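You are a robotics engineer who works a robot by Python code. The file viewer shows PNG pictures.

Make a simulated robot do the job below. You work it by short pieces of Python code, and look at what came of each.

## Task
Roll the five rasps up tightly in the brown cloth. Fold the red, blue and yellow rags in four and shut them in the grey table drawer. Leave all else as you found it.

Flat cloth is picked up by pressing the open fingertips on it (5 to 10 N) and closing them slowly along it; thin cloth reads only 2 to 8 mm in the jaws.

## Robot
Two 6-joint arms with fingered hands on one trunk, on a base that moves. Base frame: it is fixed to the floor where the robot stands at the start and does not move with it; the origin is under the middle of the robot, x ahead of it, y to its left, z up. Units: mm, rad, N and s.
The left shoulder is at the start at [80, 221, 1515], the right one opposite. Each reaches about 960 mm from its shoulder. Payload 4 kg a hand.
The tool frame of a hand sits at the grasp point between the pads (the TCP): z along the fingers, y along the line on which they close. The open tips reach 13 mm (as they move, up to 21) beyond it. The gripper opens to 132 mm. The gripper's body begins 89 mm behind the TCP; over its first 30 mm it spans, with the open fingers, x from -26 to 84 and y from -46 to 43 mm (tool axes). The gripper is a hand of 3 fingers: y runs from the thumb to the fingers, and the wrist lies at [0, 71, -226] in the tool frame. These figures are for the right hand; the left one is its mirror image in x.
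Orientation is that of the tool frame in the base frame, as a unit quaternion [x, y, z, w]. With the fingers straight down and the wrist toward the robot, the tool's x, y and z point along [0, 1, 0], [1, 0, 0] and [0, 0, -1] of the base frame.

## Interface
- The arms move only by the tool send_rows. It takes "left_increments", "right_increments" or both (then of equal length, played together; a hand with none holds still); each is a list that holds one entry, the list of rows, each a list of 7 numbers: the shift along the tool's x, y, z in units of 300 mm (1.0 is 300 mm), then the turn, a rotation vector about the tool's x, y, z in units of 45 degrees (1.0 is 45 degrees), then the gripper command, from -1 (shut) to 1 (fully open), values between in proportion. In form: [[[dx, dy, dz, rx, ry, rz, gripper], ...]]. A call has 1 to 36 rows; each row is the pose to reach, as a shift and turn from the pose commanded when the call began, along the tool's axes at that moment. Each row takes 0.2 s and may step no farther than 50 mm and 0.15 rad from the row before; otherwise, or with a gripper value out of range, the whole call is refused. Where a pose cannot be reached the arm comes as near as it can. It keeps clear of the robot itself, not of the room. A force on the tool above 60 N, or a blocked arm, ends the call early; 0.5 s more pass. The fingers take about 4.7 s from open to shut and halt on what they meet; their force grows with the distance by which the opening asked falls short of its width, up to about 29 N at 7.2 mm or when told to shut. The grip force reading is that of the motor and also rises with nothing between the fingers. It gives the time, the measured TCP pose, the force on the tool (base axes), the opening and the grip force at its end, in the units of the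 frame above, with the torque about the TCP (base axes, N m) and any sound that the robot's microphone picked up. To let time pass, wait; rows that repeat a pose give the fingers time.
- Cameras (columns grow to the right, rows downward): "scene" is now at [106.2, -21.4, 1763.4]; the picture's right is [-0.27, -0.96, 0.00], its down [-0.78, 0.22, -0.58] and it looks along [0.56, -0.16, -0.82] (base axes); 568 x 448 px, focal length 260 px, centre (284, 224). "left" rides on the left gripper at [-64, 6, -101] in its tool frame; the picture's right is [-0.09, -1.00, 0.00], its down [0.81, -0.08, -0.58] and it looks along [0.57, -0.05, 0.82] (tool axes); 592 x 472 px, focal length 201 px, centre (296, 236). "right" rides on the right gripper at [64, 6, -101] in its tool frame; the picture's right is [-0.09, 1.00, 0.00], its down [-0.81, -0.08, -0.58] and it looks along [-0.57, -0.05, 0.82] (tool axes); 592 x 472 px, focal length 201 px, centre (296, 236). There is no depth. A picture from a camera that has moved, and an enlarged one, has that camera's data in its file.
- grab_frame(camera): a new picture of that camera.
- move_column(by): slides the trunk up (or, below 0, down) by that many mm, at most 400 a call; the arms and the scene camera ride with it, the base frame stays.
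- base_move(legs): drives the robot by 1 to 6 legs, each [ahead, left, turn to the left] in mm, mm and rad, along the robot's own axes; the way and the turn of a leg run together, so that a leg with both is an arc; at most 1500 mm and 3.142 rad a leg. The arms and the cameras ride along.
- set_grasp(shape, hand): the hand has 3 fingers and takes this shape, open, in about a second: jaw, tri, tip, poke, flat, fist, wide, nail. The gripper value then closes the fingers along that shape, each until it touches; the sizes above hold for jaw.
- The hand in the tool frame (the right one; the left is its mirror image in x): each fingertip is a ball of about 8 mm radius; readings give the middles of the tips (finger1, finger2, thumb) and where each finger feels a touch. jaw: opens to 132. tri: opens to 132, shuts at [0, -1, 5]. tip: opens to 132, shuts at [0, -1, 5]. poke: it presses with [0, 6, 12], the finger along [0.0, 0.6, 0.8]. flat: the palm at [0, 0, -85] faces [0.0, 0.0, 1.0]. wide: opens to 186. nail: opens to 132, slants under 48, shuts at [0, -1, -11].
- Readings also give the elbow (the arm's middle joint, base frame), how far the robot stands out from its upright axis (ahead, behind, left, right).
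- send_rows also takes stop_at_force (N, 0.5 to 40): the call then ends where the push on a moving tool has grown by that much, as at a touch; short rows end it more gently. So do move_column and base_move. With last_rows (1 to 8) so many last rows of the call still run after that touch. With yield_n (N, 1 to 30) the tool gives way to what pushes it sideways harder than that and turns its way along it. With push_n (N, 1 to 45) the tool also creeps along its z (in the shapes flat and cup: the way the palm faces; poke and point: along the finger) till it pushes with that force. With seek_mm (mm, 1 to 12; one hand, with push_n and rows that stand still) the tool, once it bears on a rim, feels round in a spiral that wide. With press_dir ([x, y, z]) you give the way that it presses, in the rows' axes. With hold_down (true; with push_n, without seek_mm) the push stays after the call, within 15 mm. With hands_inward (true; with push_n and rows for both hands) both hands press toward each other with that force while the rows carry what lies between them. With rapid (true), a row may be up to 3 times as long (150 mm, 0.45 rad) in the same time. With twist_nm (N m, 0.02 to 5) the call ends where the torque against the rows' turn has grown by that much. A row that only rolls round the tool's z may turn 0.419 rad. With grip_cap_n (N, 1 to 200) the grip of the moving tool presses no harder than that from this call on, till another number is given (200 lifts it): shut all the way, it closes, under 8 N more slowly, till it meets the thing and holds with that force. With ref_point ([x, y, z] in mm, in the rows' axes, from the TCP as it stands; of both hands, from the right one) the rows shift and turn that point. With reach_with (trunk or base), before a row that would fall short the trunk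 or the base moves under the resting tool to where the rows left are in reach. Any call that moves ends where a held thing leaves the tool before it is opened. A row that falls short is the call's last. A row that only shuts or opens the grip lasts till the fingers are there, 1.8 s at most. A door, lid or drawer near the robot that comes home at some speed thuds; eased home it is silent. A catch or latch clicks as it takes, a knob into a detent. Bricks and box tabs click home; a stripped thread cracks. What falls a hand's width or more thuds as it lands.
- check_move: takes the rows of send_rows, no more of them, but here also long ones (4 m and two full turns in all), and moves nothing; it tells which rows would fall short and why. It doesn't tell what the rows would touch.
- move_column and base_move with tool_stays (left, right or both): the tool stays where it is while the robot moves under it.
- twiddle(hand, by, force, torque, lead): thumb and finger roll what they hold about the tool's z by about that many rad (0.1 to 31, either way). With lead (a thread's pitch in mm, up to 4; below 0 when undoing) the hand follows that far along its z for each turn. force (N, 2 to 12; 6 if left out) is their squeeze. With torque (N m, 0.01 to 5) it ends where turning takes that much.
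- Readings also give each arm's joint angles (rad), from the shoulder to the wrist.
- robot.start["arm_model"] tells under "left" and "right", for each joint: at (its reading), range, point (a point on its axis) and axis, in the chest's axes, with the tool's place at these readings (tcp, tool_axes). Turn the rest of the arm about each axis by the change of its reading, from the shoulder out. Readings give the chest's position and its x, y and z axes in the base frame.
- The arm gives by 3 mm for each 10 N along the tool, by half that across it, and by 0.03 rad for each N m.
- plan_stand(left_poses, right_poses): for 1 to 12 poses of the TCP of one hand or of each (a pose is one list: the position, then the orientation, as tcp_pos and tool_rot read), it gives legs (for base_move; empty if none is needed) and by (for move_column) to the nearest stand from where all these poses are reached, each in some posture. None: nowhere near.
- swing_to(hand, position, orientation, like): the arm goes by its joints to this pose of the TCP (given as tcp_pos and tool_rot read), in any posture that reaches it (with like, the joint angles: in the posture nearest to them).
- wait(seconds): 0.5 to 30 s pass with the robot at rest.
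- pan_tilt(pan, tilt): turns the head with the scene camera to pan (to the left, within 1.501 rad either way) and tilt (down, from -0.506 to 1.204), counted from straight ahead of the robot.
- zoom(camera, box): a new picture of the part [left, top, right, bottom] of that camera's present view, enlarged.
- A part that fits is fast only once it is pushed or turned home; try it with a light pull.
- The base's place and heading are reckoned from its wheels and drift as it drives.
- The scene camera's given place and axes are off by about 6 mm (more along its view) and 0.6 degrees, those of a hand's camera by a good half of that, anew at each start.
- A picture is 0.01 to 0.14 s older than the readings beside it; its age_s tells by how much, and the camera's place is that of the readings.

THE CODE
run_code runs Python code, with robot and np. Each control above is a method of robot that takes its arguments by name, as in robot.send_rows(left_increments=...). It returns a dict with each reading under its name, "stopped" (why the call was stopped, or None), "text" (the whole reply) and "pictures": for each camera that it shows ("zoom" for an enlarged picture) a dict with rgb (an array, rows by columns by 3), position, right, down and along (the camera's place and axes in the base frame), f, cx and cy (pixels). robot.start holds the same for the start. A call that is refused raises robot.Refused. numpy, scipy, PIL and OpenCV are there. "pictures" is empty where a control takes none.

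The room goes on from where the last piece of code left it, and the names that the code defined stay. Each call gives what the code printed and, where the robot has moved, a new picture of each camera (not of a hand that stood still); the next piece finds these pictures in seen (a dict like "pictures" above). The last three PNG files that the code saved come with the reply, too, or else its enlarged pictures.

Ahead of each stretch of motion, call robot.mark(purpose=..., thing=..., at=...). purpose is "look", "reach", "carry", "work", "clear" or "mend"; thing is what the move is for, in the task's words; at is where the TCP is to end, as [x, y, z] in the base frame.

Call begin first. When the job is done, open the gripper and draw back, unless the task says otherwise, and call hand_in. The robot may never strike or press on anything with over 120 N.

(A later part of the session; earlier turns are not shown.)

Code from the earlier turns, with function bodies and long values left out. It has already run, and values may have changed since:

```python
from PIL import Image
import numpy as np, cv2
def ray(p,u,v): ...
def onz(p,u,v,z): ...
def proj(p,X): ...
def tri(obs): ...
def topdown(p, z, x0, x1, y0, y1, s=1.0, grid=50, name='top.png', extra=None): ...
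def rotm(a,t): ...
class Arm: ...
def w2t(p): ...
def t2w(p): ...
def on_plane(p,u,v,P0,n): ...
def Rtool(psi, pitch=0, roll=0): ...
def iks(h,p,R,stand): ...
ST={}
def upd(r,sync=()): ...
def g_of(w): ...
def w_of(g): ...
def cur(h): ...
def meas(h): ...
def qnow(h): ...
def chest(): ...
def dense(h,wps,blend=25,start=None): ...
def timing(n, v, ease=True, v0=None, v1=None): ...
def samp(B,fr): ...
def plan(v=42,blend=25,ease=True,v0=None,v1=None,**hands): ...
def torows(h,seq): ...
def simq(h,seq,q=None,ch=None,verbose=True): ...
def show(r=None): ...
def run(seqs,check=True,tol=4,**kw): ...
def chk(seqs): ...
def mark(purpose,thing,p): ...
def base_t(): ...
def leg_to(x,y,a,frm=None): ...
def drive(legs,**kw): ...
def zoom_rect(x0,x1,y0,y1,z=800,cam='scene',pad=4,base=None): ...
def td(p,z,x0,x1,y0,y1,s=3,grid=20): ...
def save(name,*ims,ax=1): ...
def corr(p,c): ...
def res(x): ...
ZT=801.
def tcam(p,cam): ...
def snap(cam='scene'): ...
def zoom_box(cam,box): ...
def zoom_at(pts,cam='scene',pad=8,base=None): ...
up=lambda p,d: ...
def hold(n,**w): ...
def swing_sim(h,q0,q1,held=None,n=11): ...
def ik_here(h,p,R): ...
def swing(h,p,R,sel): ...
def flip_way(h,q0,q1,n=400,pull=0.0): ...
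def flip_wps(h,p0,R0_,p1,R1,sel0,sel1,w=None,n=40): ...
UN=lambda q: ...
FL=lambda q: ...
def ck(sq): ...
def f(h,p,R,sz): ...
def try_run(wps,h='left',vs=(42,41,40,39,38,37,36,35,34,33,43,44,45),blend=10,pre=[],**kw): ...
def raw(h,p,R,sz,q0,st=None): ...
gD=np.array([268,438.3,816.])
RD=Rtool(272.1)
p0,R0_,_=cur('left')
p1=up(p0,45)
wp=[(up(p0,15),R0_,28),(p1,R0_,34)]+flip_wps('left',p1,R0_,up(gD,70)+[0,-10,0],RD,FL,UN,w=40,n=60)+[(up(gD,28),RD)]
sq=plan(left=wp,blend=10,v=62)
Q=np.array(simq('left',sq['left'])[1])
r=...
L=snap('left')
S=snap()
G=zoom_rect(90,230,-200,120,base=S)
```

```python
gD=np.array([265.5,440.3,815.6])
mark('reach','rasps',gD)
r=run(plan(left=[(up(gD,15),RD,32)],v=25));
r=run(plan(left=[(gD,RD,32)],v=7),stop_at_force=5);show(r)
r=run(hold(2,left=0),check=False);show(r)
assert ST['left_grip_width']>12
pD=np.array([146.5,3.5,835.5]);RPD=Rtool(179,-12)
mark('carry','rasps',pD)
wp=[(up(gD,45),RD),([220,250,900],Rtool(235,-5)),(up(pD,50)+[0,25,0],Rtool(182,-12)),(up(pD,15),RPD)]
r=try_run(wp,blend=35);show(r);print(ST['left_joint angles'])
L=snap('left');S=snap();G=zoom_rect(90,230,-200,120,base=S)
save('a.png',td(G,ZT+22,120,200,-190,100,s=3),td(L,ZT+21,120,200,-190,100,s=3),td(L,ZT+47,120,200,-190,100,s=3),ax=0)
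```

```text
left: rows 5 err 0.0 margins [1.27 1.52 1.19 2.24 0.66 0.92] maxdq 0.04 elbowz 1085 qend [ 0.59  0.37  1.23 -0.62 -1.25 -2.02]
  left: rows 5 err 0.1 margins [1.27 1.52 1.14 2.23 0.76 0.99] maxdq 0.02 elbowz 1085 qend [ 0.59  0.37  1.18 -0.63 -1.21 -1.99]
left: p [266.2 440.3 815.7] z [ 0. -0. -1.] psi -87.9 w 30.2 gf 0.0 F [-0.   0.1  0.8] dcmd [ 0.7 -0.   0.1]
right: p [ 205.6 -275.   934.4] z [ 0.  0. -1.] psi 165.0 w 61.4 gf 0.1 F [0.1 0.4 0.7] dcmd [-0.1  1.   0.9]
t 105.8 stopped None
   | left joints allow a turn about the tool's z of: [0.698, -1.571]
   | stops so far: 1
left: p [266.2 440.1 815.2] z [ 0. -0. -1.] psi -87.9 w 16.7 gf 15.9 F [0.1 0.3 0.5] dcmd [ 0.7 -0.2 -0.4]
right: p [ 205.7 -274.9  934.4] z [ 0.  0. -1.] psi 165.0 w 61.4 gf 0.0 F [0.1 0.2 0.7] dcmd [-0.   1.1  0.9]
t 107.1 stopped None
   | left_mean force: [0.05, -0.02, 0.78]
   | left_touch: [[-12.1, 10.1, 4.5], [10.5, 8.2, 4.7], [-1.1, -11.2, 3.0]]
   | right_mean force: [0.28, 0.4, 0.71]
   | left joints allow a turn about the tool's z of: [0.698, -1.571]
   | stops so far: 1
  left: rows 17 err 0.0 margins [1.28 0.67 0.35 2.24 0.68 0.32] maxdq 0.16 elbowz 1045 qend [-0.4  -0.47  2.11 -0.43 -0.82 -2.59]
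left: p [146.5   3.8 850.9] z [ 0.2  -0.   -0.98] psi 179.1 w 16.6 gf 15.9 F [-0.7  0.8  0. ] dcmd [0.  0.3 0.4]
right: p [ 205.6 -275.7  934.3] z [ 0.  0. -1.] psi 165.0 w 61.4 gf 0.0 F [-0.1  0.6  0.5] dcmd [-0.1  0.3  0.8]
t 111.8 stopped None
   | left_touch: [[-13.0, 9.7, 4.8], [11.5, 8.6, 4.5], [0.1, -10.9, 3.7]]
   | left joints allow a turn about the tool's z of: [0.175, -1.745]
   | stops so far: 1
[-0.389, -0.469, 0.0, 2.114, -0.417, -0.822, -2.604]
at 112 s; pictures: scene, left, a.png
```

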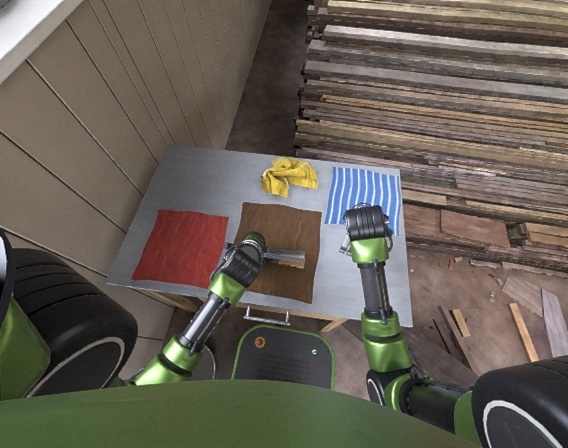

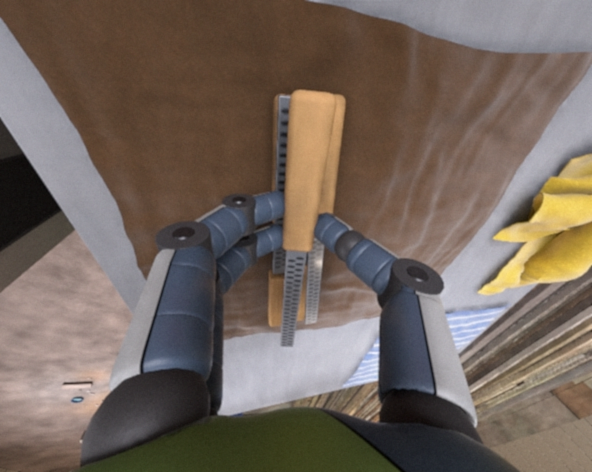

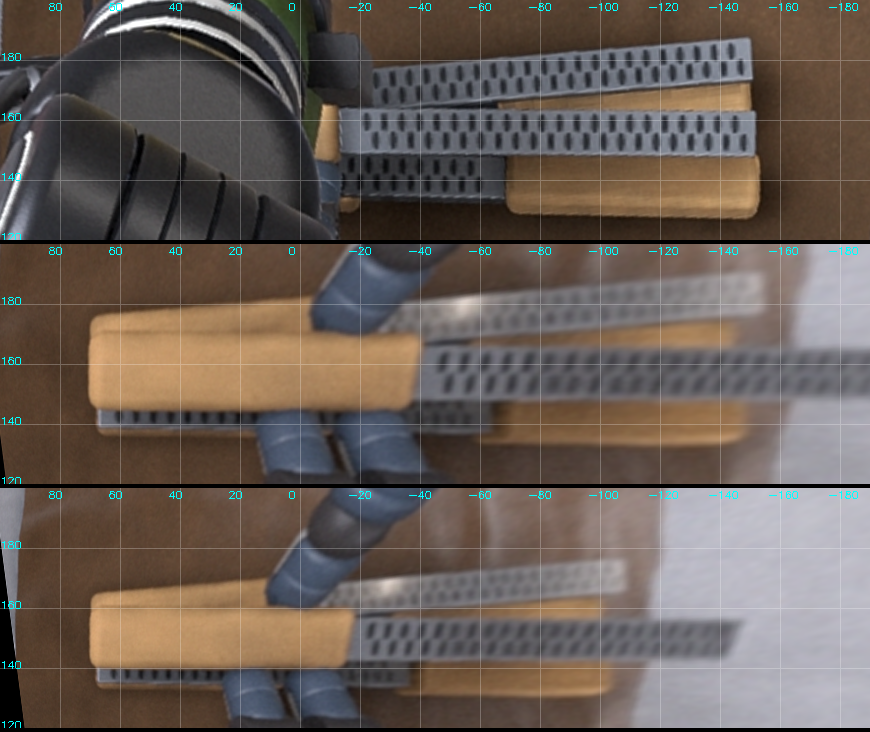

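```python
pD=np.array([144.5,2.5,835]);RPD=Rtool(178.5,-12)
mark('carry','rasps',pD)
r=run(plan(left=[(pD,RPD)],v=7),stop_at_force=3);show(r)
r=run(hold(2,left=25),check=False);show(r)
L=snap('left');S=snap();G=zoom_rect(90,230,-200,120,base=S)
save('a.png',td(G,ZT+26,120,200,-190,100,s=3),td(L,ZT+30,120,200,-190,100,s=3),ax=0)
```

```text
left: rows 5 err 0.1 margins [1.47 0.68 0.46 2.42 1.19 0.4 ] maxdq 0.01 elbowz 1070 qend [-0.4  -0.47  2.06 -0.44 -0.78 -2.58]
left: p [144.7   2.6 836.6] z [ 0.2  -0.   -0.98] psi 178.5 w 16.6 gf 16.0 F [0.  0.6 2.5] dcmd [0.2 0.1 1.6]
right: p [ 205.6 -275.7  934.3] z [ 0.  0. -1.] psi 165.0 w 61.4 gf 0.1 F [0.3 0.4 0.8] dcmd [-0.1  0.3  0.8]
t 113.2 stopped None
   | left_touch: [[-12.1, 10.1, 4.6], [11.2, 9.1, 5.2], [0.4, -11.5, 4.1]]
   | left joints allow a turn about the tool's z of: [0.175, -1.745]
   | stops so far: 1
left: p [144.4   2.6 835.2] z [ 0.2  -0.   -0.98] psi 178.5 w 23.8 gf 0.0 F [-0.6  0.2  0.6] dcmd [-0.1  0.1  0.2]
right: p [ 205.6 -275.7  934.3] z [ 0.  0. -1.] psi 165.0 w 61.4 gf 0.0 F [0.2 0.5 0.8] dcmd [-0.1  0.3  0.8]
t 114.5 stopped None
   | left_mean force: [-0.47, 0.19, 1.41]
   | right_mean force: [0.16, 0.45, 0.73]
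   | left joints allow a turn about the tool's z of: [0.175, -1.745]
   | stops so far: 1
at 115 s; pictures: scene, left, a.png
```

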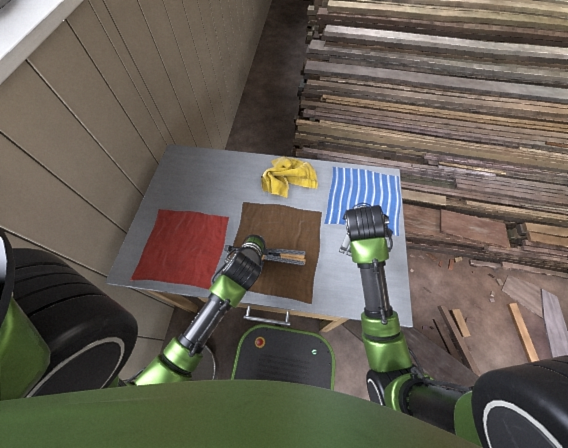

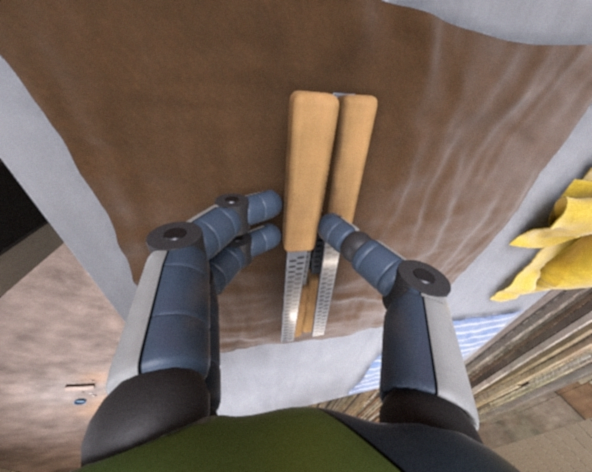

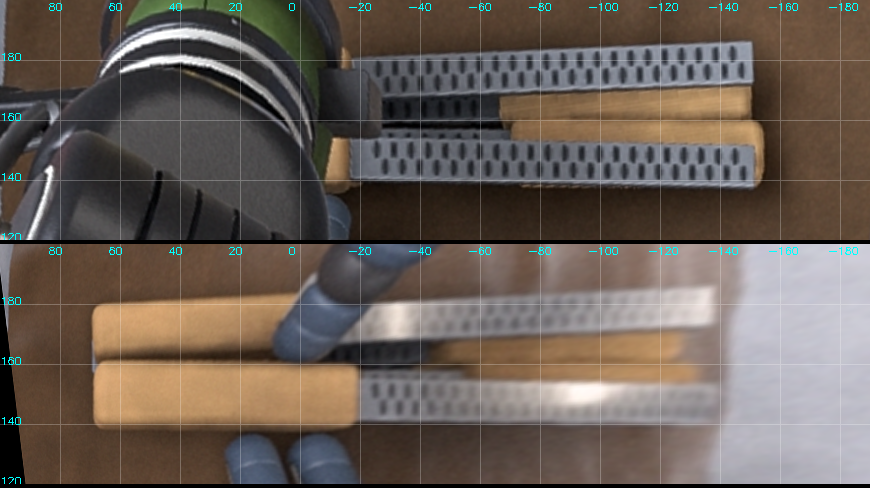

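```python
fl=np.array([53,55,ZT+14.]);fr=np.array([50,-141,ZT+14.]);RFL=Rtool(190);RFR=Rtool(176)
p0,R0_,_=cur('left')
sq=plan(left=[(up(p0,32),R0_,25),([80,45,868],RFL,25),(up(fl,14),RFL,25)],right=[([85,-160,880],RFR,25),(up(fr,14),RFR,25)],blend=22,v=36)
for h in sq:simq(h,sq[h])
t=ck(sq);print(t)
if 'every row' in t:
    mark('reach','brown cloth',up(fl,14))
    r=run(sq);show(r)
    L=snap('left');R=snap('right')
    save('a.png',td(L,ZT+1,-20,110,-10,130,s=4),td(R,ZT+1,-20,110,-210,-70,s=4))
```

```text
left: rows 10 err 0.0 margins [1.47 0.52 0.32 2.43 0.94 0.38] maxdq 0.06 elbowz 1070 qend [-0.28 -0.63  2.19 -0.37 -0.95 -2.55]
  right: rows 10 err 0.0 margins [0.88 0.84 0.41 2.25 0.6  0.39] maxdq 0.10 elbowz 1045 qend [-0.99 -0.32  2.   -0.61 -1.34 -2.05]
every row is in reach
  left: rows 10 err 0.0 margins [1.47 0.52 0.32 2.43 0.94 0.38] maxdq 0.06 elbowz 1070 qend [-0.28 -0.63  2.19 -0.37 -0.95 -2.55]
  right: rows 10 err 0.0 margins [0.88 0.84 0.41 2.25 0.6  0.39] maxdq 0.10 elbowz 1045 qend [-0.99 -0.32  2.   -0.61 -1.34 -2.05]
left: p [ 53.7  54.5 829.5] z [ 0. -0. -1.] psi -170.1 w 25.9 gf 0.1 F [-0.1  0.1  0.3] dcmd [ 0.7 -0.5  0.5]
right: p [  49.  -140.7  829.5] z [ 0. -0. -1.] psi 176.2 w 25.0 gf 0.0 F [ 0.1 -0.3  0.2] dcmd [-1.   0.3  0.5]
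t 117.9 stopped None
   | left joints allow a turn about the tool's z of: [0.175, -1.396]
   | right joints allow a turn about the tool's z of: [1.047, -0.698]
   | stops so far: 1
at 118 s; pictures: scene, right, left, a.png
```

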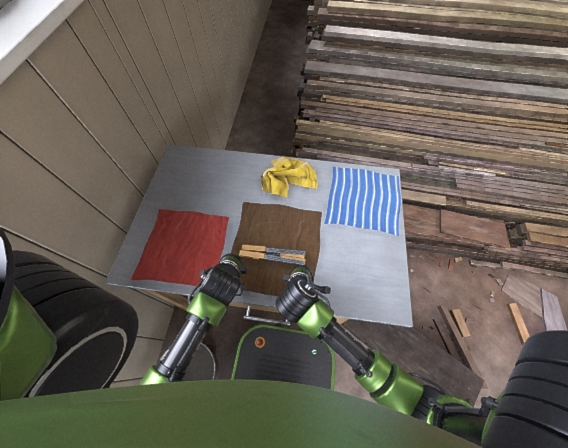

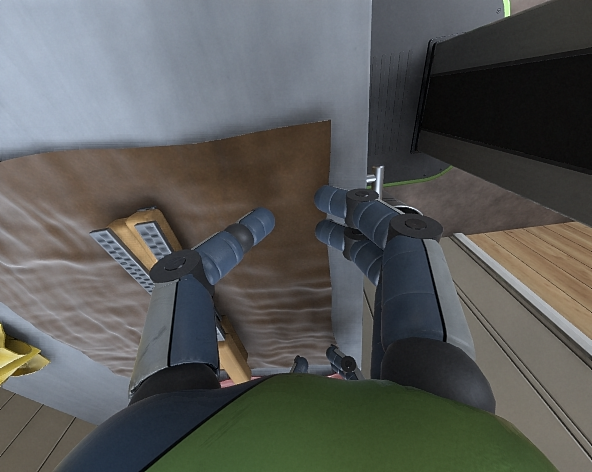

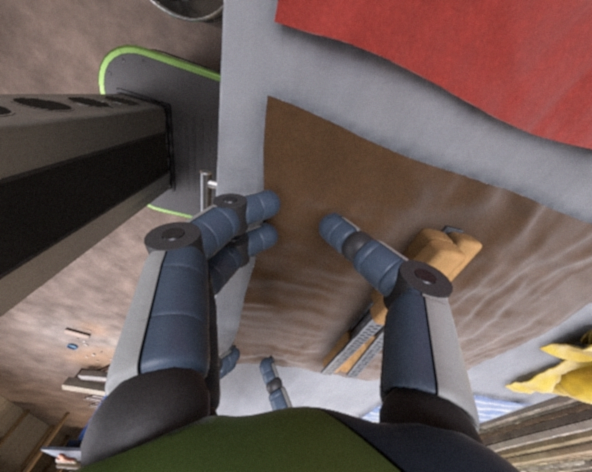

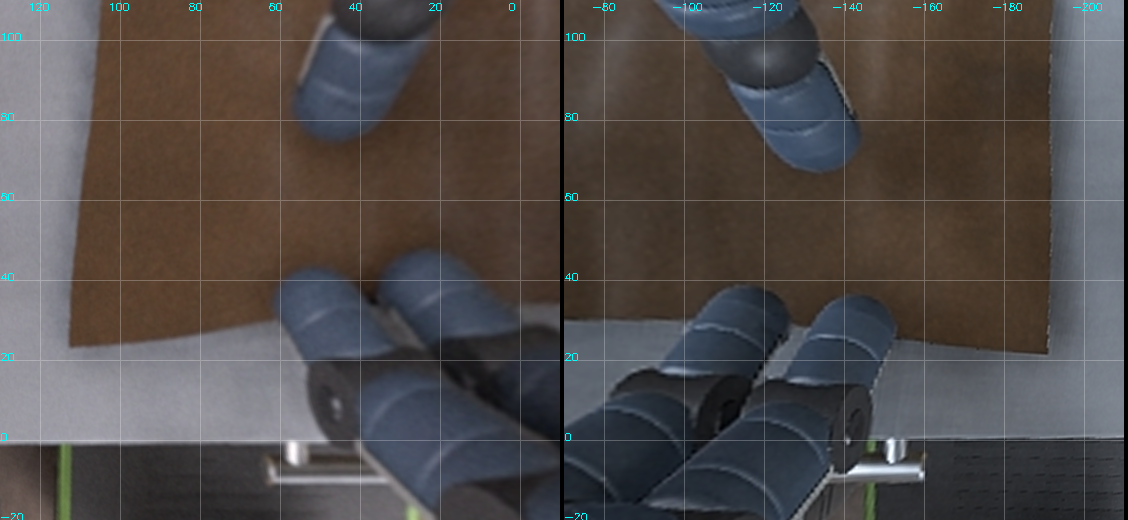

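```python
fl=np.array([56,55,ZT+14.5]);fr=np.array([53,-141,ZT+14.5]);RFL=Rtool(190,2);RFR=Rtool(176,2)
def pinch(hands,force=7,shift=None,n=7,pre=4):
    sq={}
    for h in hands:
        p,R,w=cur(h);d=np.zeros(3) if shift is None else np.array(shift[h],float)
        sq[h]=[(p,R,w)]*pre+[(p+d*k/n,R,w*(1-k/n)) for k in range(1,n+1)]+[(p+d,R,0)]*2
    r=run(sq,check=False,push_n=force);show(r);return r
mark('work','brown cloth',fl)
r=run(plan(left=[(fl,RFL,25)],right=[(fr,RFR,25)],v=7),stop_at_force=4);show(r)
r=pinch(['left','right'],7,{'left':[10,2,0],'right':[10,-1,0]})
print(ST['left_fingertips'],ST['right_fingertips'])
a=zoom_box('left',[200,130,400,290]);b=zoom_box('right',[200,130,400,290]);save('a.png',a['rgb'],b['rgb'])
```

```text
left: rows 5 err 0.1 margins [1.59 0.53 0.39 2.5  1.04 0.42] maxdq 0.01 elbowz 1089 qend [-0.26 -0.59  2.14 -0.34 -0.96 -2.58]
  right: rows 5 err 0.1 margins [0.88 0.84 0.57 2.26 0.68 0.92] maxdq 0.02 elbowz 1053 qend [-0.95 -0.3   1.95 -0.57 -1.31 -2.08]
left: p [ 56.1  55.3 815.9] z [-0.03  0.   -1.  ] psi -170.2 w 25.9 gf 0.0 F [-0.2 -0.   0.5] dcmd [0.1 0.3 0.4]
right: p [  52.4 -140.4  816.4] z [-0.03 -0.   -1.  ] psi 176.1 w 25.0 gf 0.1 F [ 0.7 -0.1  0. ] dcmd [-0.6  0.6  0.9]
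t 119.3 stopped None
   | left joints allow a turn about the tool's z of: [0.175, -1.571]
   | right joints allow a turn about the tool's z of: [1.047, -0.698]
   | stops so far: 1
left: p [ 58.5  55.9 812.3] z [-0.03  0.   -1.  ] psi -170.2 w 7.6 gf 15.7 F [ 0.  -0.2  0.5] dcmd [0. 0. 0.]
right: p [  55.  -140.4  811.3] z [-0.03 -0.   -1.  ] psi 176.1 w 7.9 gf 14.7 F [-0.4  0.3  0.1] dcmd [0. 0. 0.]
t 121.3 stopped stopped in row 8 (left hand): the held thing left the tool; the commanded pose is now the measured one
   | left joints allow a turn about the tool's z of: [0.175, -1.571]
   | right joints allow a turn about the tool's z of: [1.047, -0.698]
   | stops so far: 1
   | stopped in row 8 (left hand): the held thing left the tool; the commanded pose is now the measured one
[[-11.7, 5.5, 2.3], [12.4, 5.9, 2.1], [-0.4, -3.6, 0.2]] [[11.9, 4.9, 1.9], [-11.6, 5.1, 2.4], [-0.2, -3.9, 0.2]]
at 121 s; pictures: scene, right, left, a.png
```

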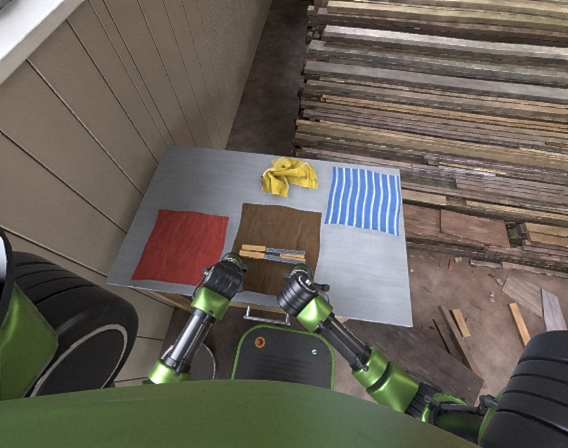

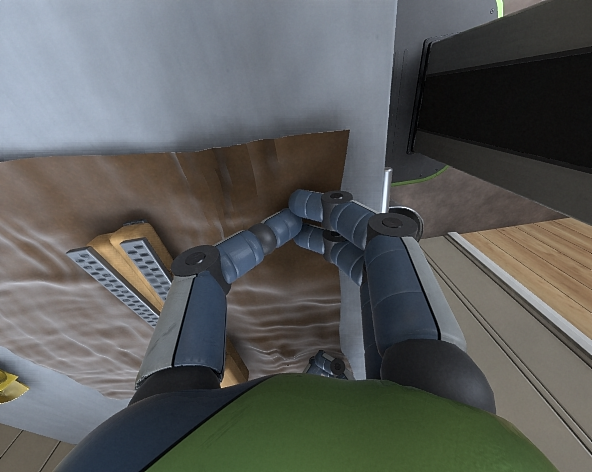

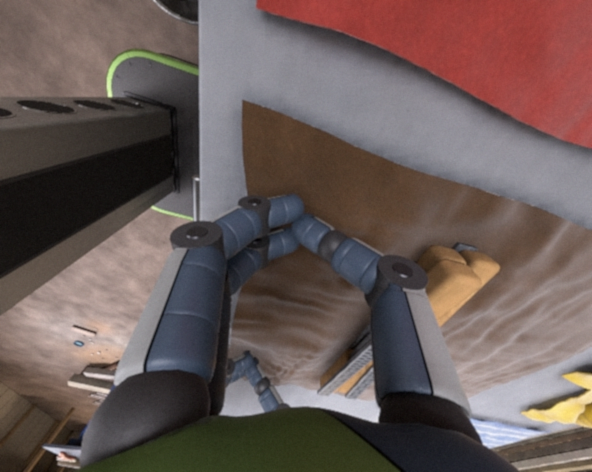

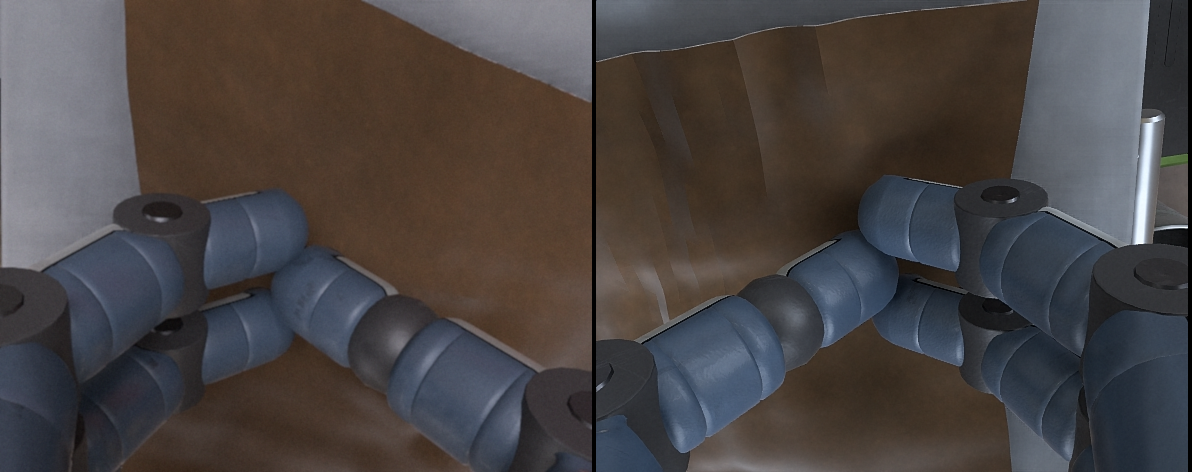

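```python
mark('mend','brown cloth',[16,55,814])
pl,Rl,_=cur('left');pr,Rr,_=cur('right')
sq={'left':[(pl+[4,0,4],Rl,14),(pl+[12,0,5],Rl,14),(pl+[16,0,3],Rl,14)],'right':[(pr+[4,0,5],Rr,14),(pr+[14,0,6],Rr,14),(pr+[19,0,4],Rr,14)]}
r=run(sq);show(r);print(ST['left_fingertips'],ST['right_fingertips'])
pl,Rl,_=cur('left');pr,Rr,_=cur('right')
sq={'left':[(pl,Rl,14)]*6+[(pl+[-7*k,0,0],Rl,14) for k in range(1,9)],'right':[(pr,Rr,14)]*6+[(pr+[-7*k,0,0],Rr,14) for k in range(1,9)]}
print(ck(sq))
r=run(sq,push_n=6);show(r);print(ST['left_fingertips'],ST['right_fingertips'])
L=snap('left');R=snap('right')
save('a.png',td(L,ZT+1,-50,170,-10,130,s=3),td(R,ZT+1,-50,170,-210,-70,s=3))
```

```text
left: rows 3 err 0.0 margins [1.62 0.58 0.43 2.54 1.03 0.37] maxdq 0.02 elbowz 1081 qend [-0.23 -0.54  2.11 -0.31 -0.97 -2.64]
  right: rows 3 err 0.1 margins [0.93 0.86 0.62 2.29 0.7  0.87] maxdq 0.03 elbowz 1050 qend [-0.9  -0.26  1.92 -0.55 -1.28 -2.13]
left: p [ 75.   55.7 815.7] z [-0.03  0.   -1.  ] psi -170.2 w 13.5 gf 0.0 F [0.  0.8 2.8] dcmd [ 0.4 -0.2  0.4]
right: p [  74.3 -140.9  815.6] z [-0.03 -0.   -1.  ] psi 176.1 w 13.0 gf 0.1 F [-0.2 -0.2  1.6] dcmd [ 0.3 -0.5  0.3]
t 122.7 stopped None
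   | left joints allow a turn about the tool's z of: [0.175, -1.571]
   | right joints allow a turn about the tool's z of: [1.047, -0.698]
   | stops so far: 1
[[-12.4, 14.9, 4.3], [12.1, 14.9, 4.9], [-0.2, -15.7, 4.1]] [[11.6, 14.9, 4.9], [-12.3, 14.9, 5.0], [0.2, -15.8, 4.1]]
every row is in reach
  left: rows 14 err 0.0 margins [1.53 0.46 0.38 2.47 1.03 0.37] maxdq 0.03 elbowz 1081 qend [-0.34 -0.69  2.18 -0.4  -0.93 -2.48]
  right: rows 14 err 0.0 margins [0.8  0.8  0.58 2.25 0.64 0.87] maxdq 0.02 elbowz 1050 qend [-1.07 -0.35  1.99 -0.61 -1.36 -1.97]
left: p [ 20.1  55.4 815.2] z [-0.03  0.   -1.  ] psi -170.2 w 14.8 gf 0.0 F [ 1.4 -0.3  3.4] dcmd [0. 0. 0.]
right: p [  18.5 -140.   815.2] z [-0.03 -0.   -1.  ] psi 176.2 w 13.1 gf 0.0 F [2.1 0.  3.2] dcmd [0. 0. 0.]
t 126.2 stopped None
   | left joints allow a turn about the tool's z of: [0.175, -1.396]
   | right joints allow a turn about the tool's z of: [0.873, -0.698]
   | stops so far: 1
[[-12.4, 14.9, 4.3], [12.1, 14.9, 4.9], [-0.2, -15.7, 4.1]] [[11.6, 14.9, 4.9], [-12.3, 14.9, 5.0], [-1.0, -14.2, 3.2]]
at 126 s; pictures: scene, right, left, a.png
```

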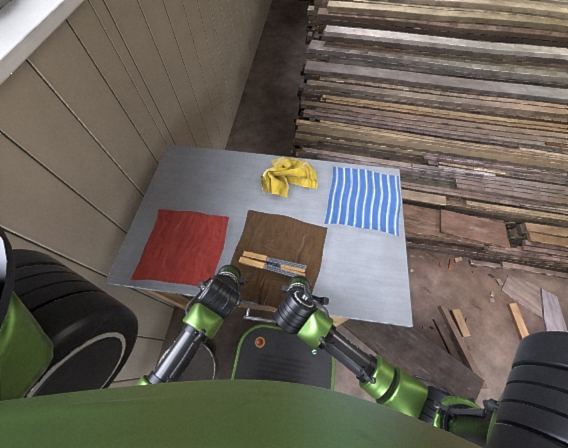

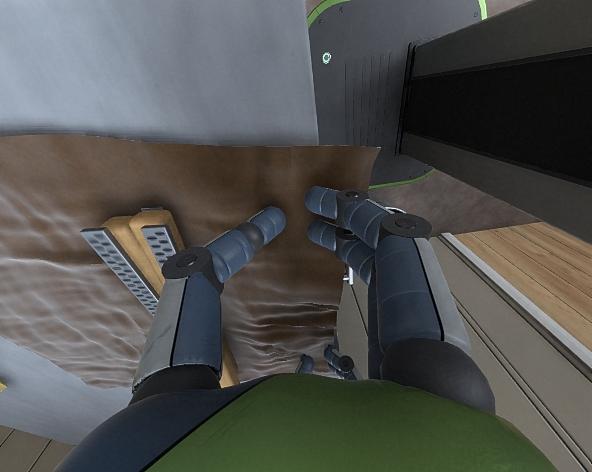

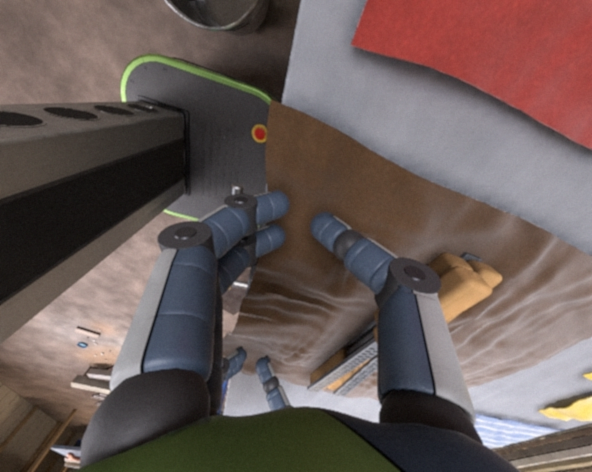

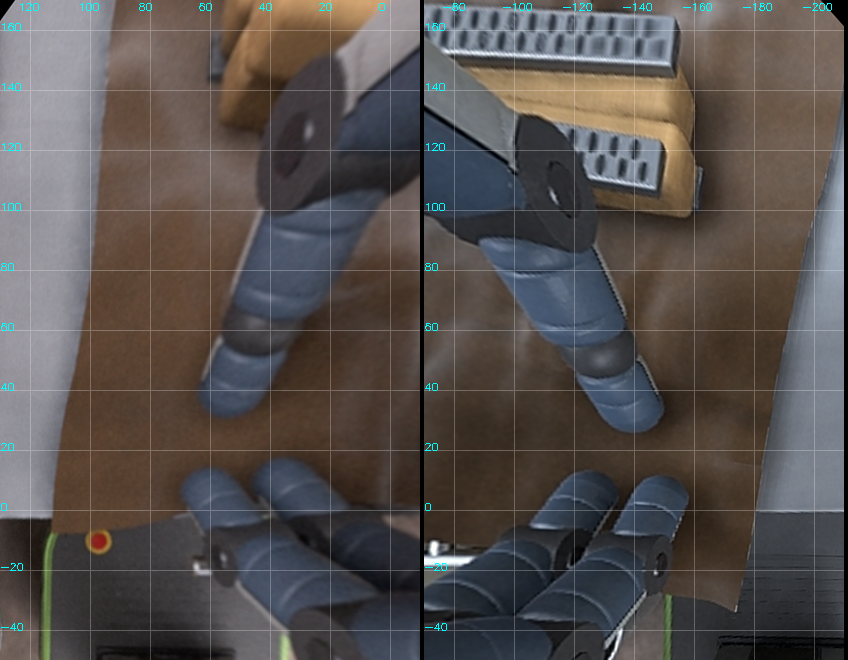

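```python
pl,Rl,_=cur('left')
mark('mend','brown cloth',pl)
r=run({'left':[(pl+[3,0,4],Rl,14),(pl+[18,1,5],Rl,14),(pl+[28,2,1.5],Rl,14)]});show(r)
pl,Rl,_=cur('left')
r=run({'left':[(pl,Rl,14)]*7+[(pl+[-4.7*k,0,0],Rl,14) for k in range(1,7)]},push_n=9);show(r)
L=snap('left');R=snap('right');S=snap();G=zoom_rect(-40,360,-230,130,base=S)
save('a.png',td(L,ZT+1,-50,170,-10,130,s=3),td(R,ZT+1,-50,170,-210,-70,s=3))
save('b.png',td(G,ZT+2,-50,380,-240,140,s=2,grid=50))
```

```text
left: rows 3 err 0.0 margins [1.53 0.47 0.38 2.47 1.06 0.42] maxdq 0.06 elbowz 1094 qend [-0.27 -0.62  2.15 -0.34 -0.95 -2.58]
left: p [ 46.7  58.2 815.4] z [-0.03  0.   -1.  ] psi -170.2 w 14.6 gf 0.1 F [-0.3 -0.1  0.2] dcmd [-1.3  0.8 -1.3]
right: p [  18.2 -140.2  815.3] z [-0.03 -0.   -1.  ] psi 176.2 w 14.0 gf 0.0 F [1.  0.3 3.7] dcmd [-0.3 -0.2  0.1]
t 127.5 stopped None
   | left joints allow a turn about the tool's z of: [0.175, -1.571]
   | stops so far: 1
  left: rows 13 err 0.1 margins [1.54 0.46 0.38 2.47 1.06 0.42] maxdq 0.02 elbowz 1094 qend [-0.33 -0.69  2.18 -0.39 -0.93 -2.49]
left: p [ 20.2  57.4 815.1] z [-0.03 -0.   -1.  ] psi -170.2 w 13.5 gf 0.1 F [ 2.9 -0.1  5.4] dcmd [0. 0. 0.]
right: p [  18.1 -140.3  815.4] z [-0.03 -0.   -1.  ] psi 176.2 w 14.0 gf 0.1 F [0.8 0.2 4. ] dcmd [-0.4 -0.3  0.2]
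t 130.7 stopped None
   | left_touch: [-, -, [2.3, -16.6, 14.9]]
   | left joints allow a turn about the tool's z of: [0.175, -1.571]
   | stops so far: 1
at 131 s; pictures: scene, a.png, b.png
```

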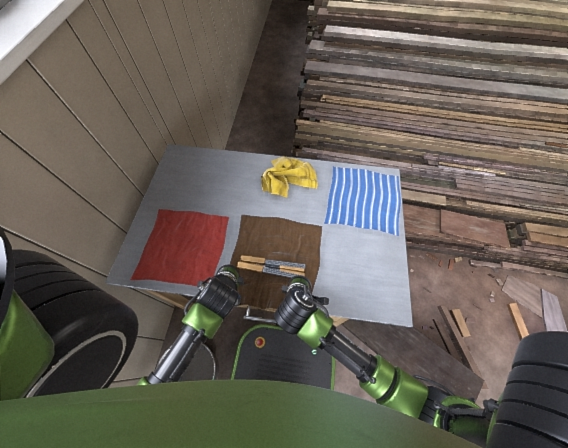

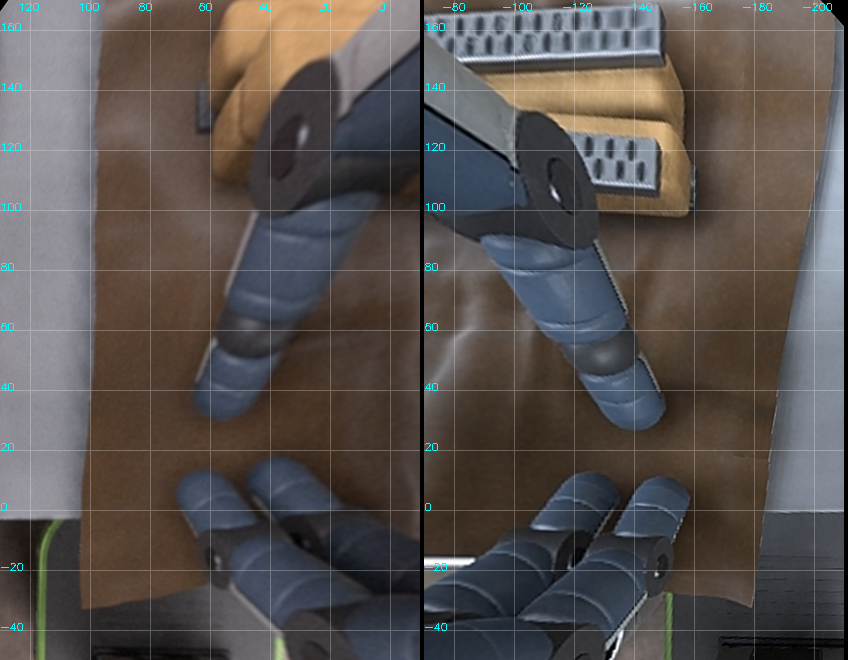

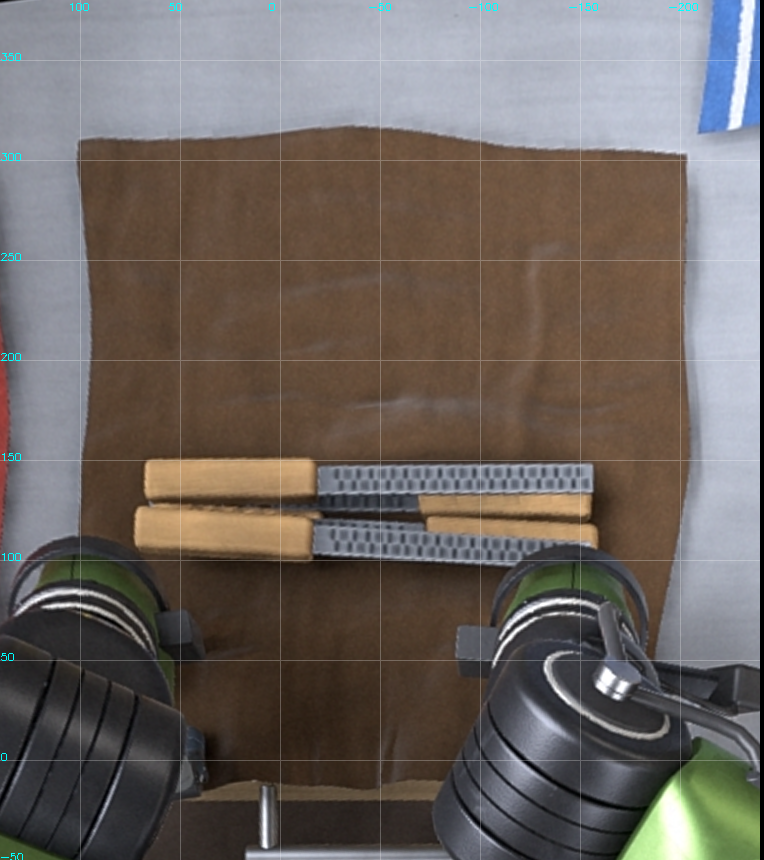

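```python
for sx,sz in ((-400,1320),(-400,1280),(-430,1290),(-370,1330)):
    print(sx,sz)
    st=(sx,-130,0)
    print('  L',[raw('left',[x,y,z],Rtool(ps,pt),sz,[-.3,0,2,-.8,-1.0,-2.2],st) for x,y,z,ps,pt in((-35,50,795,190,-50),(155,50,840,190,45),(125,25,825,190,-25),(170,25,835,190,55))])
    print('  R',[raw('right',[x,y,z],Rtool(ps,pt),sz,[-.3,0,2,-.8,-1.0,-2.2],st) for x,y,z,ps,pt in((-35,-141,795,180,-50),(155,-141,840,180,45),(125,-115,825,180,-25),(170,-115,835,180,55))])
```

```text
-400 1320
  L [([-0.66, -0.75, 2.03, -1.85, -0.81, -1.04], 0), ([-0.09, 0.61, 1.11, -0.11, -1.82, -2.94], 0), ([-0.27, -0.21, 2.05, -0.5, -0.81, -2.53], 0), ([-0.12, 0.85, 0.59, -0.08, -1.72, -2.9], 0)]
  R [([-1.25, -0.41, 1.87, -1.61, -1.26, -1.45], 0), ([-0.34, 0.73, 0.89, 0.03, -1.71, -2.8], 0), ([-0.69, -0.02, 1.86, -0.77, -0.97, -2.31], 0), ([-0.35, 1.08, 0.15, 0.09, -1.48, -2.81], 22)]
-400 1280
  L [([-0.66, -0.79, 2.17, -1.76, -0.79, -1.17], 0), ([-0.09, 0.62, 1.2, -0.11, -1.93, -2.96], 0), ([-0.27, -0.18, 2.15, -0.45, -0.91, -2.6], 0), ([-0.12, 0.82, 0.78, -0.08, -1.87, -2.91], 0)]
  R [([-1.25, -0.43, 2.0, -1.57, -1.25, -1.57], 0), ([-0.34, 0.73, 1.01, 0.03, -1.83, -2.79], 0), ([-0.69, 0.01, 1.95, -0.72, -1.06, -2.4], 0), ([-0.35, 1.12, 0.17, 0.09, -1.54, -2.8], 6)]
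-430 1290
  L [([-0.49, -0.72, 2.11, -1.8, -0.62, -1.15], 0), ([-0.09, 0.72, 1.0, -0.11, -1.83, -2.95], 0), ([-0.24, -0.11, 2.05, -0.43, -0.88, -2.61], 0), ([-0.12, 1.14, 0.1, -0.08, -1.52, -2.89], 4)]
  R [([-1.13, -0.4, 1.95, -1.58, -1.13, -1.55], 0), ([-0.33, 0.86, 0.75, 0.03, -1.69, -2.81], 0), ([-0.64, 0.06, 1.86, -0.69, -1.0, -2.41], 0), ([-0.34, 1.14, 0.15, 0.08, -1.53, -2.82], 37)]
-370 1330
  L [([-0.94, -0.8, 2.01, -1.76, -1.08, -1.04], 0), ([-0.1, 0.51, 1.24, -0.11, -1.86, -2.94], 0), ([-0.3, -0.29, 2.09, -0.55, -0.78, -2.46], 0), ([-0.13, 0.7, 0.84, -0.08, -1.82, -2.9], 0)]
  R [([-1.39, -0.42, 1.85, -1.6, -1.39, -1.42], 0), ([-0.36, 0.63, 1.05, 0.03, -1.76, -2.78], 0), ([-0.74, -0.08, 1.89, -0.82, -0.99, -2.24], 0), ([-0.37, 0.98, 0.31, 0.09, -1.54, -2.79], 0)]
at 131 s; pictures: none, as the robot has not moved
```

```python
mark('reach','brown cloth',[-50,50,795])
pl,Rl,_=cur('left');pr,Rr,_=cur('right')
r=run(plan(left=[(up(pl,30),Rl,26)],right=[(up(pr,30),Rr,26)],v=20));show(r)
r=drive([leg_to(-385,-131,0)])
r=upd(robot.move_column(by=-100,tool_stays='both'),('left','right'));show(r);print(ST['chest position'])
RGL=Rtool(186,-50);RGR=Rtool(180,-50)
sq=plan(left=[([-60,48,800],RGL,52)],right=[([-60,-138,800],RGR,52)],v=40)
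t=ck(sq);print(t)
if 'every row' in t:
    r=run(sq);show(r)
    S=snap();G=zoom_rect(-40,360,-230,130,base=S)
    save('b.png',td(G,ZT+2,-50,380,-240,140,s=2,grid=50))
```

```text
left: rows 4 err 0.0 margins [1.54 0.44 0.29 2.47 1.02 0.48] maxdq 0.04 elbowz 1110 qend [-0.32 -0.71  2.27 -0.37 -0.99 -2.52]
  right: rows 4 err 0.1 margins [0.8  0.8  0.49 2.25 0.58 0.98] maxdq 0.03 elbowz 1057 qend [-1.07 -0.35  2.08 -0.6  -1.43 -2.02]
left: p [ 19.   58.  842.6] z [-0.03  0.   -1.  ] psi -170.2 w 25.9 gf 0.0 F [-0.   0.1 -0.3] dcmd [-1.2  0.7 -2.5]
right: p [  18.7 -140.9  844.2] z [-0.03 -0.   -1.  ] psi 176.2 w 24.5 gf 0.1 F [ 0.5  0.2 -0.1] dcmd [ 0.2 -1.  -1. ]
t 132.1 stopped None
   | left joints allow a turn about the tool's z of: [0.175, -1.396]
   | right joints allow a turn about the tool's z of: [0.873, -0.698]
   | stops so far: 1
left: p [-128.    59.2  843. ] z [-0.03  0.   -1.  ] psi -169.4 w 25.9 gf 0.1 F [-0.2 -0.   0.1] dcmd [0. 0. 0.]
right: p [-126.3 -139.2  844.4] z [-0.03 -0.   -1.  ] psi 176.8 w 24.5 gf 0.0 F [ 0.5  0.3 -0.3] dcmd [0. 0. 0.]
t 134.0 stopped None
   | stops so far: 1
base [-385.37 -138.84    0.  ]
left: p [-126.8   59.   842.8] z [-0.03  0.   -1.  ] psi -169.4 w 25.9 gf 0.0 F [-0.2 -0.   0.3] dcmd [0. 0. 0.]
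right: p [-125.  -138.6  844.6] z [-0.03 -0.   -1.  ] psi 176.8 w 24.5 gf 0.1 F [0.7 0.4 0.2] dcmd [0. 0. 0.]
t 136.1 stopped None
   | stops so far: 1
[438.1, -332.8, 1323.4]
every row is in reach
  left: rows 10 err 0.0 margins [0.89 0.26 0.02 1.1  0.8  0.41] maxdq 0.27 elbowz 1017 qend [-0.97 -0.84  2.06 -1.77 -1.07 -1.09]
  right: rows 10 err 0.0 margins [0.44 0.73 0.25 1.28 0.35 0.84] maxdq 0.14 elbowz 955 qend [-1.43 -0.41  1.88 -1.58 -1.43 -1.46]
left: p [-60.1  48.4 800. ] z [ 0.77 -0.   -0.64] psi -170.7 w 50.8 gf 0.1 F [-2.9  1.   1.8] dcmd [-0.1  0.4  0. ]
right: p [ -59.9 -137.5  799.4] z [ 0.77 -0.   -0.64] psi -179.9 w 51.1 gf 0.1 F [-0.2  1.8  2. ] dcmd [ 0.1  0.5 -0.6]
t 138.6 stopped None
   | left joints allow a turn about the tool's z of: [0.349, -3.84]
   | right joints allow a turn about the tool's z of: [1.047, -1.222]
   | stops so far: 1
at 139 s; pictures: scene, right, left, b.png
```

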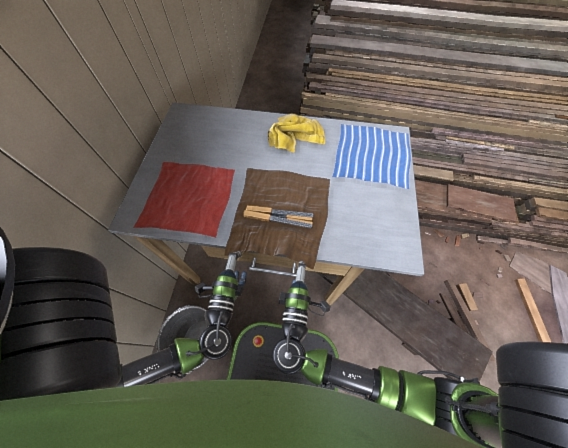

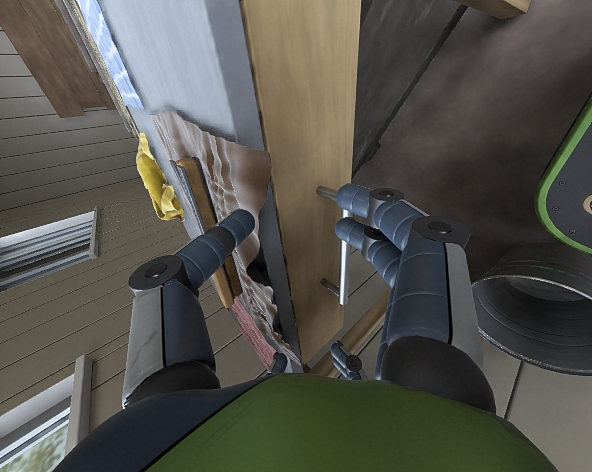

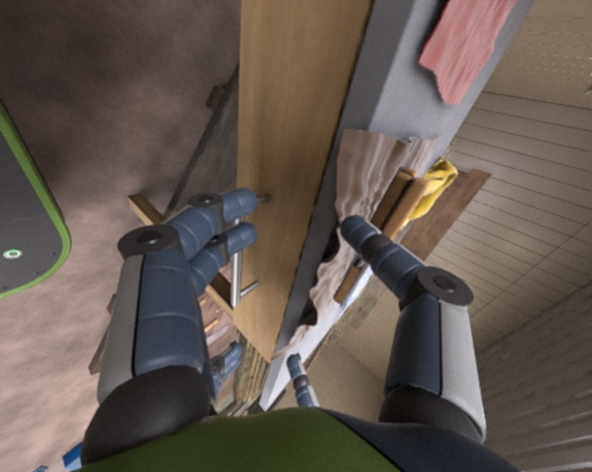

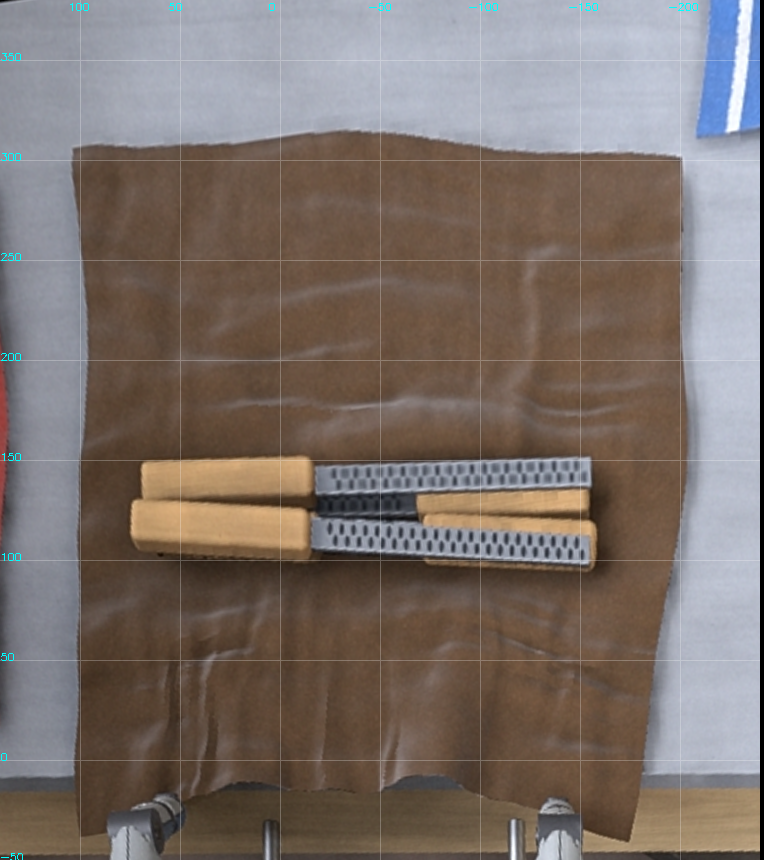

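```python
a=zoom_box('left',[230,90,450,300]);b=zoom_box('right',[150,90,370,300])
def dots(p,pts,col=(255,0,255),r=2):
    im=np.ascontiguousarray(p['rgb']).copy()
    for X in pts:
        u,v=proj(p,X)
        if abs(u)<3000 and abs(v)<3000:cv2.circle(im,(int(u),int(v)),r,col,-1)
    return im
pts=[[0,y,801.3] for y in range(-240,170,10)]+[[0,y,780] for y in range(-240,170,10)]
save('a.png',dots(a,pts),dots(b,pts))
```

```text
at 139 s; pictures: a.png
```

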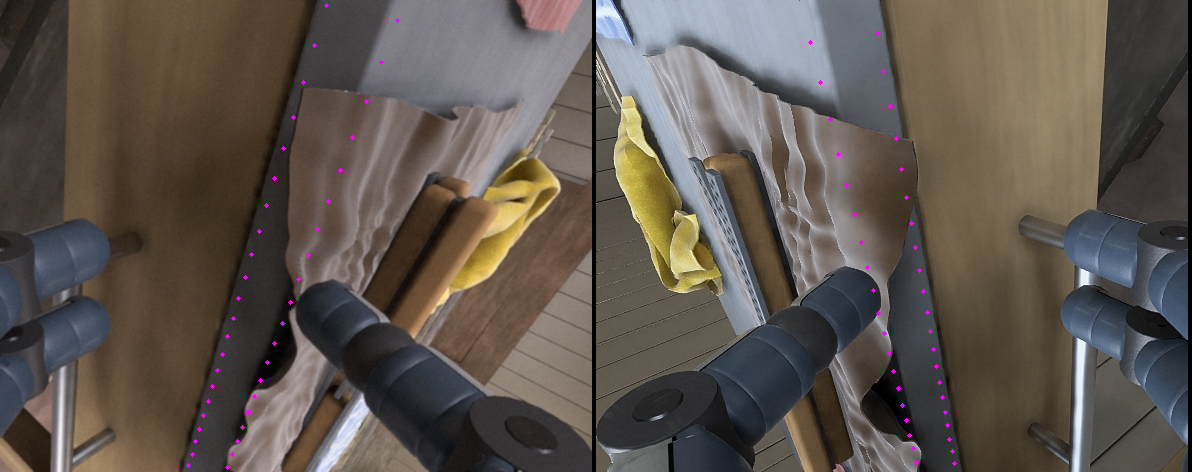

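```python
XE=-5.5
el=np.array([XE-10,66,808]);er=np.array([XE-10,-150,808])
mark('reach','brown cloth',el)
sq=plan(left=[(el+[-12,0,-14],RGL,50),(el+[2,0,-13],RGL,48),(el,RGL,30)],right=[(er+[-12,0,-14],RGR,50),(er+[2,0,-13],RGR,48),(er,RGR,30)],v=14,blend=5)
r=run(sq);show(r)
a=zoom_box('left',[200,130,400,290]);b=zoom_box('right',[200,130,400,290]);save('a.png',a['rgb'],b['rgb'])
r=run(hold(2,left=0,right=0),check=False);show(r);print(ST['left_fingertips'],ST['right_fingertips'])
a=zoom_box('left',[200,130,400,290]);b=zoom_box('right',[200,130,400,290]);save('b.png',a['rgb'],b['rgb'])
```

```text
left: rows 8 err 0.1 margins [0.98 0.32 0.49 0.7  1.01 1.93] maxdq 0.18 elbowz 1028 qend [-0.35 -0.78  2.07 -2.12 -0.5  -0.88]
  right: rows 8 err 0.1 margins [0.46 0.73 0.66 1.25 0.59 1.52] maxdq 0.05 elbowz 966 qend [-1.22 -0.42  1.91 -1.6  -1.22 -1.48]
left: p [-15.3  66.6 807.6] z [ 0.77 -0.   -0.64] psi -171.0 w 30.2 gf 0.2 F [-2.5  0.6  1.7] dcmd [ 0.2  0.6 -0.4]
right: p [ -15.7 -150.9  807.6] z [ 0.77 -0.   -0.64] psi -179.8 w 29.0 gf 0.0 F [0.2 2.  1.4] dcmd [-0.2 -0.9 -0.4]
t 140.8 stopped None
   | left joints allow a turn about the tool's z of: [0.0, -3.665]
   | right joints allow a turn about the tool's z of: [1.571, -0.873]
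   | stops so far: 1
left: p [-16.6  66.5 808.2] z [ 0.77 -0.   -0.64] psi -171.0 w 0.0 gf 5.0 F [-5.1  0.7  3.5] dcmd [-1.1  0.5  0.2]
right: p [ -15.5 -150.8  807.8] z [ 0.77 -0.   -0.64] psi -179.8 w 0.0 gf 5.3 F [-1.1  1.5  1.8] dcmd [ 0.  -0.8 -0.2]
t 143.9 stopped None
   | left_mean force: [-3.96, 0.99, 2.71]
   | left_touch: [-, [15.8, 5.2, 15.3], -]
   | right_mean force: [0.13, 2.07, 1.58]
   | left joints allow a turn about the tool's z of: [0.0, -3.665]
   | right joints allow a turn about the tool's z of: [1.571, -0.873]
   | stops so far: 1
[[-11.9, 5.3, 5.3], [12.2, 6.4, 6.4], [-0.2, -6.6, 4.8]] [[12.4, 3.8, 6.4], [-12.0, 3.2, 6.1], [-0.7, -7.2, 4.4]]
at 144 s; pictures: scene, right, left, a.png, b.png
```

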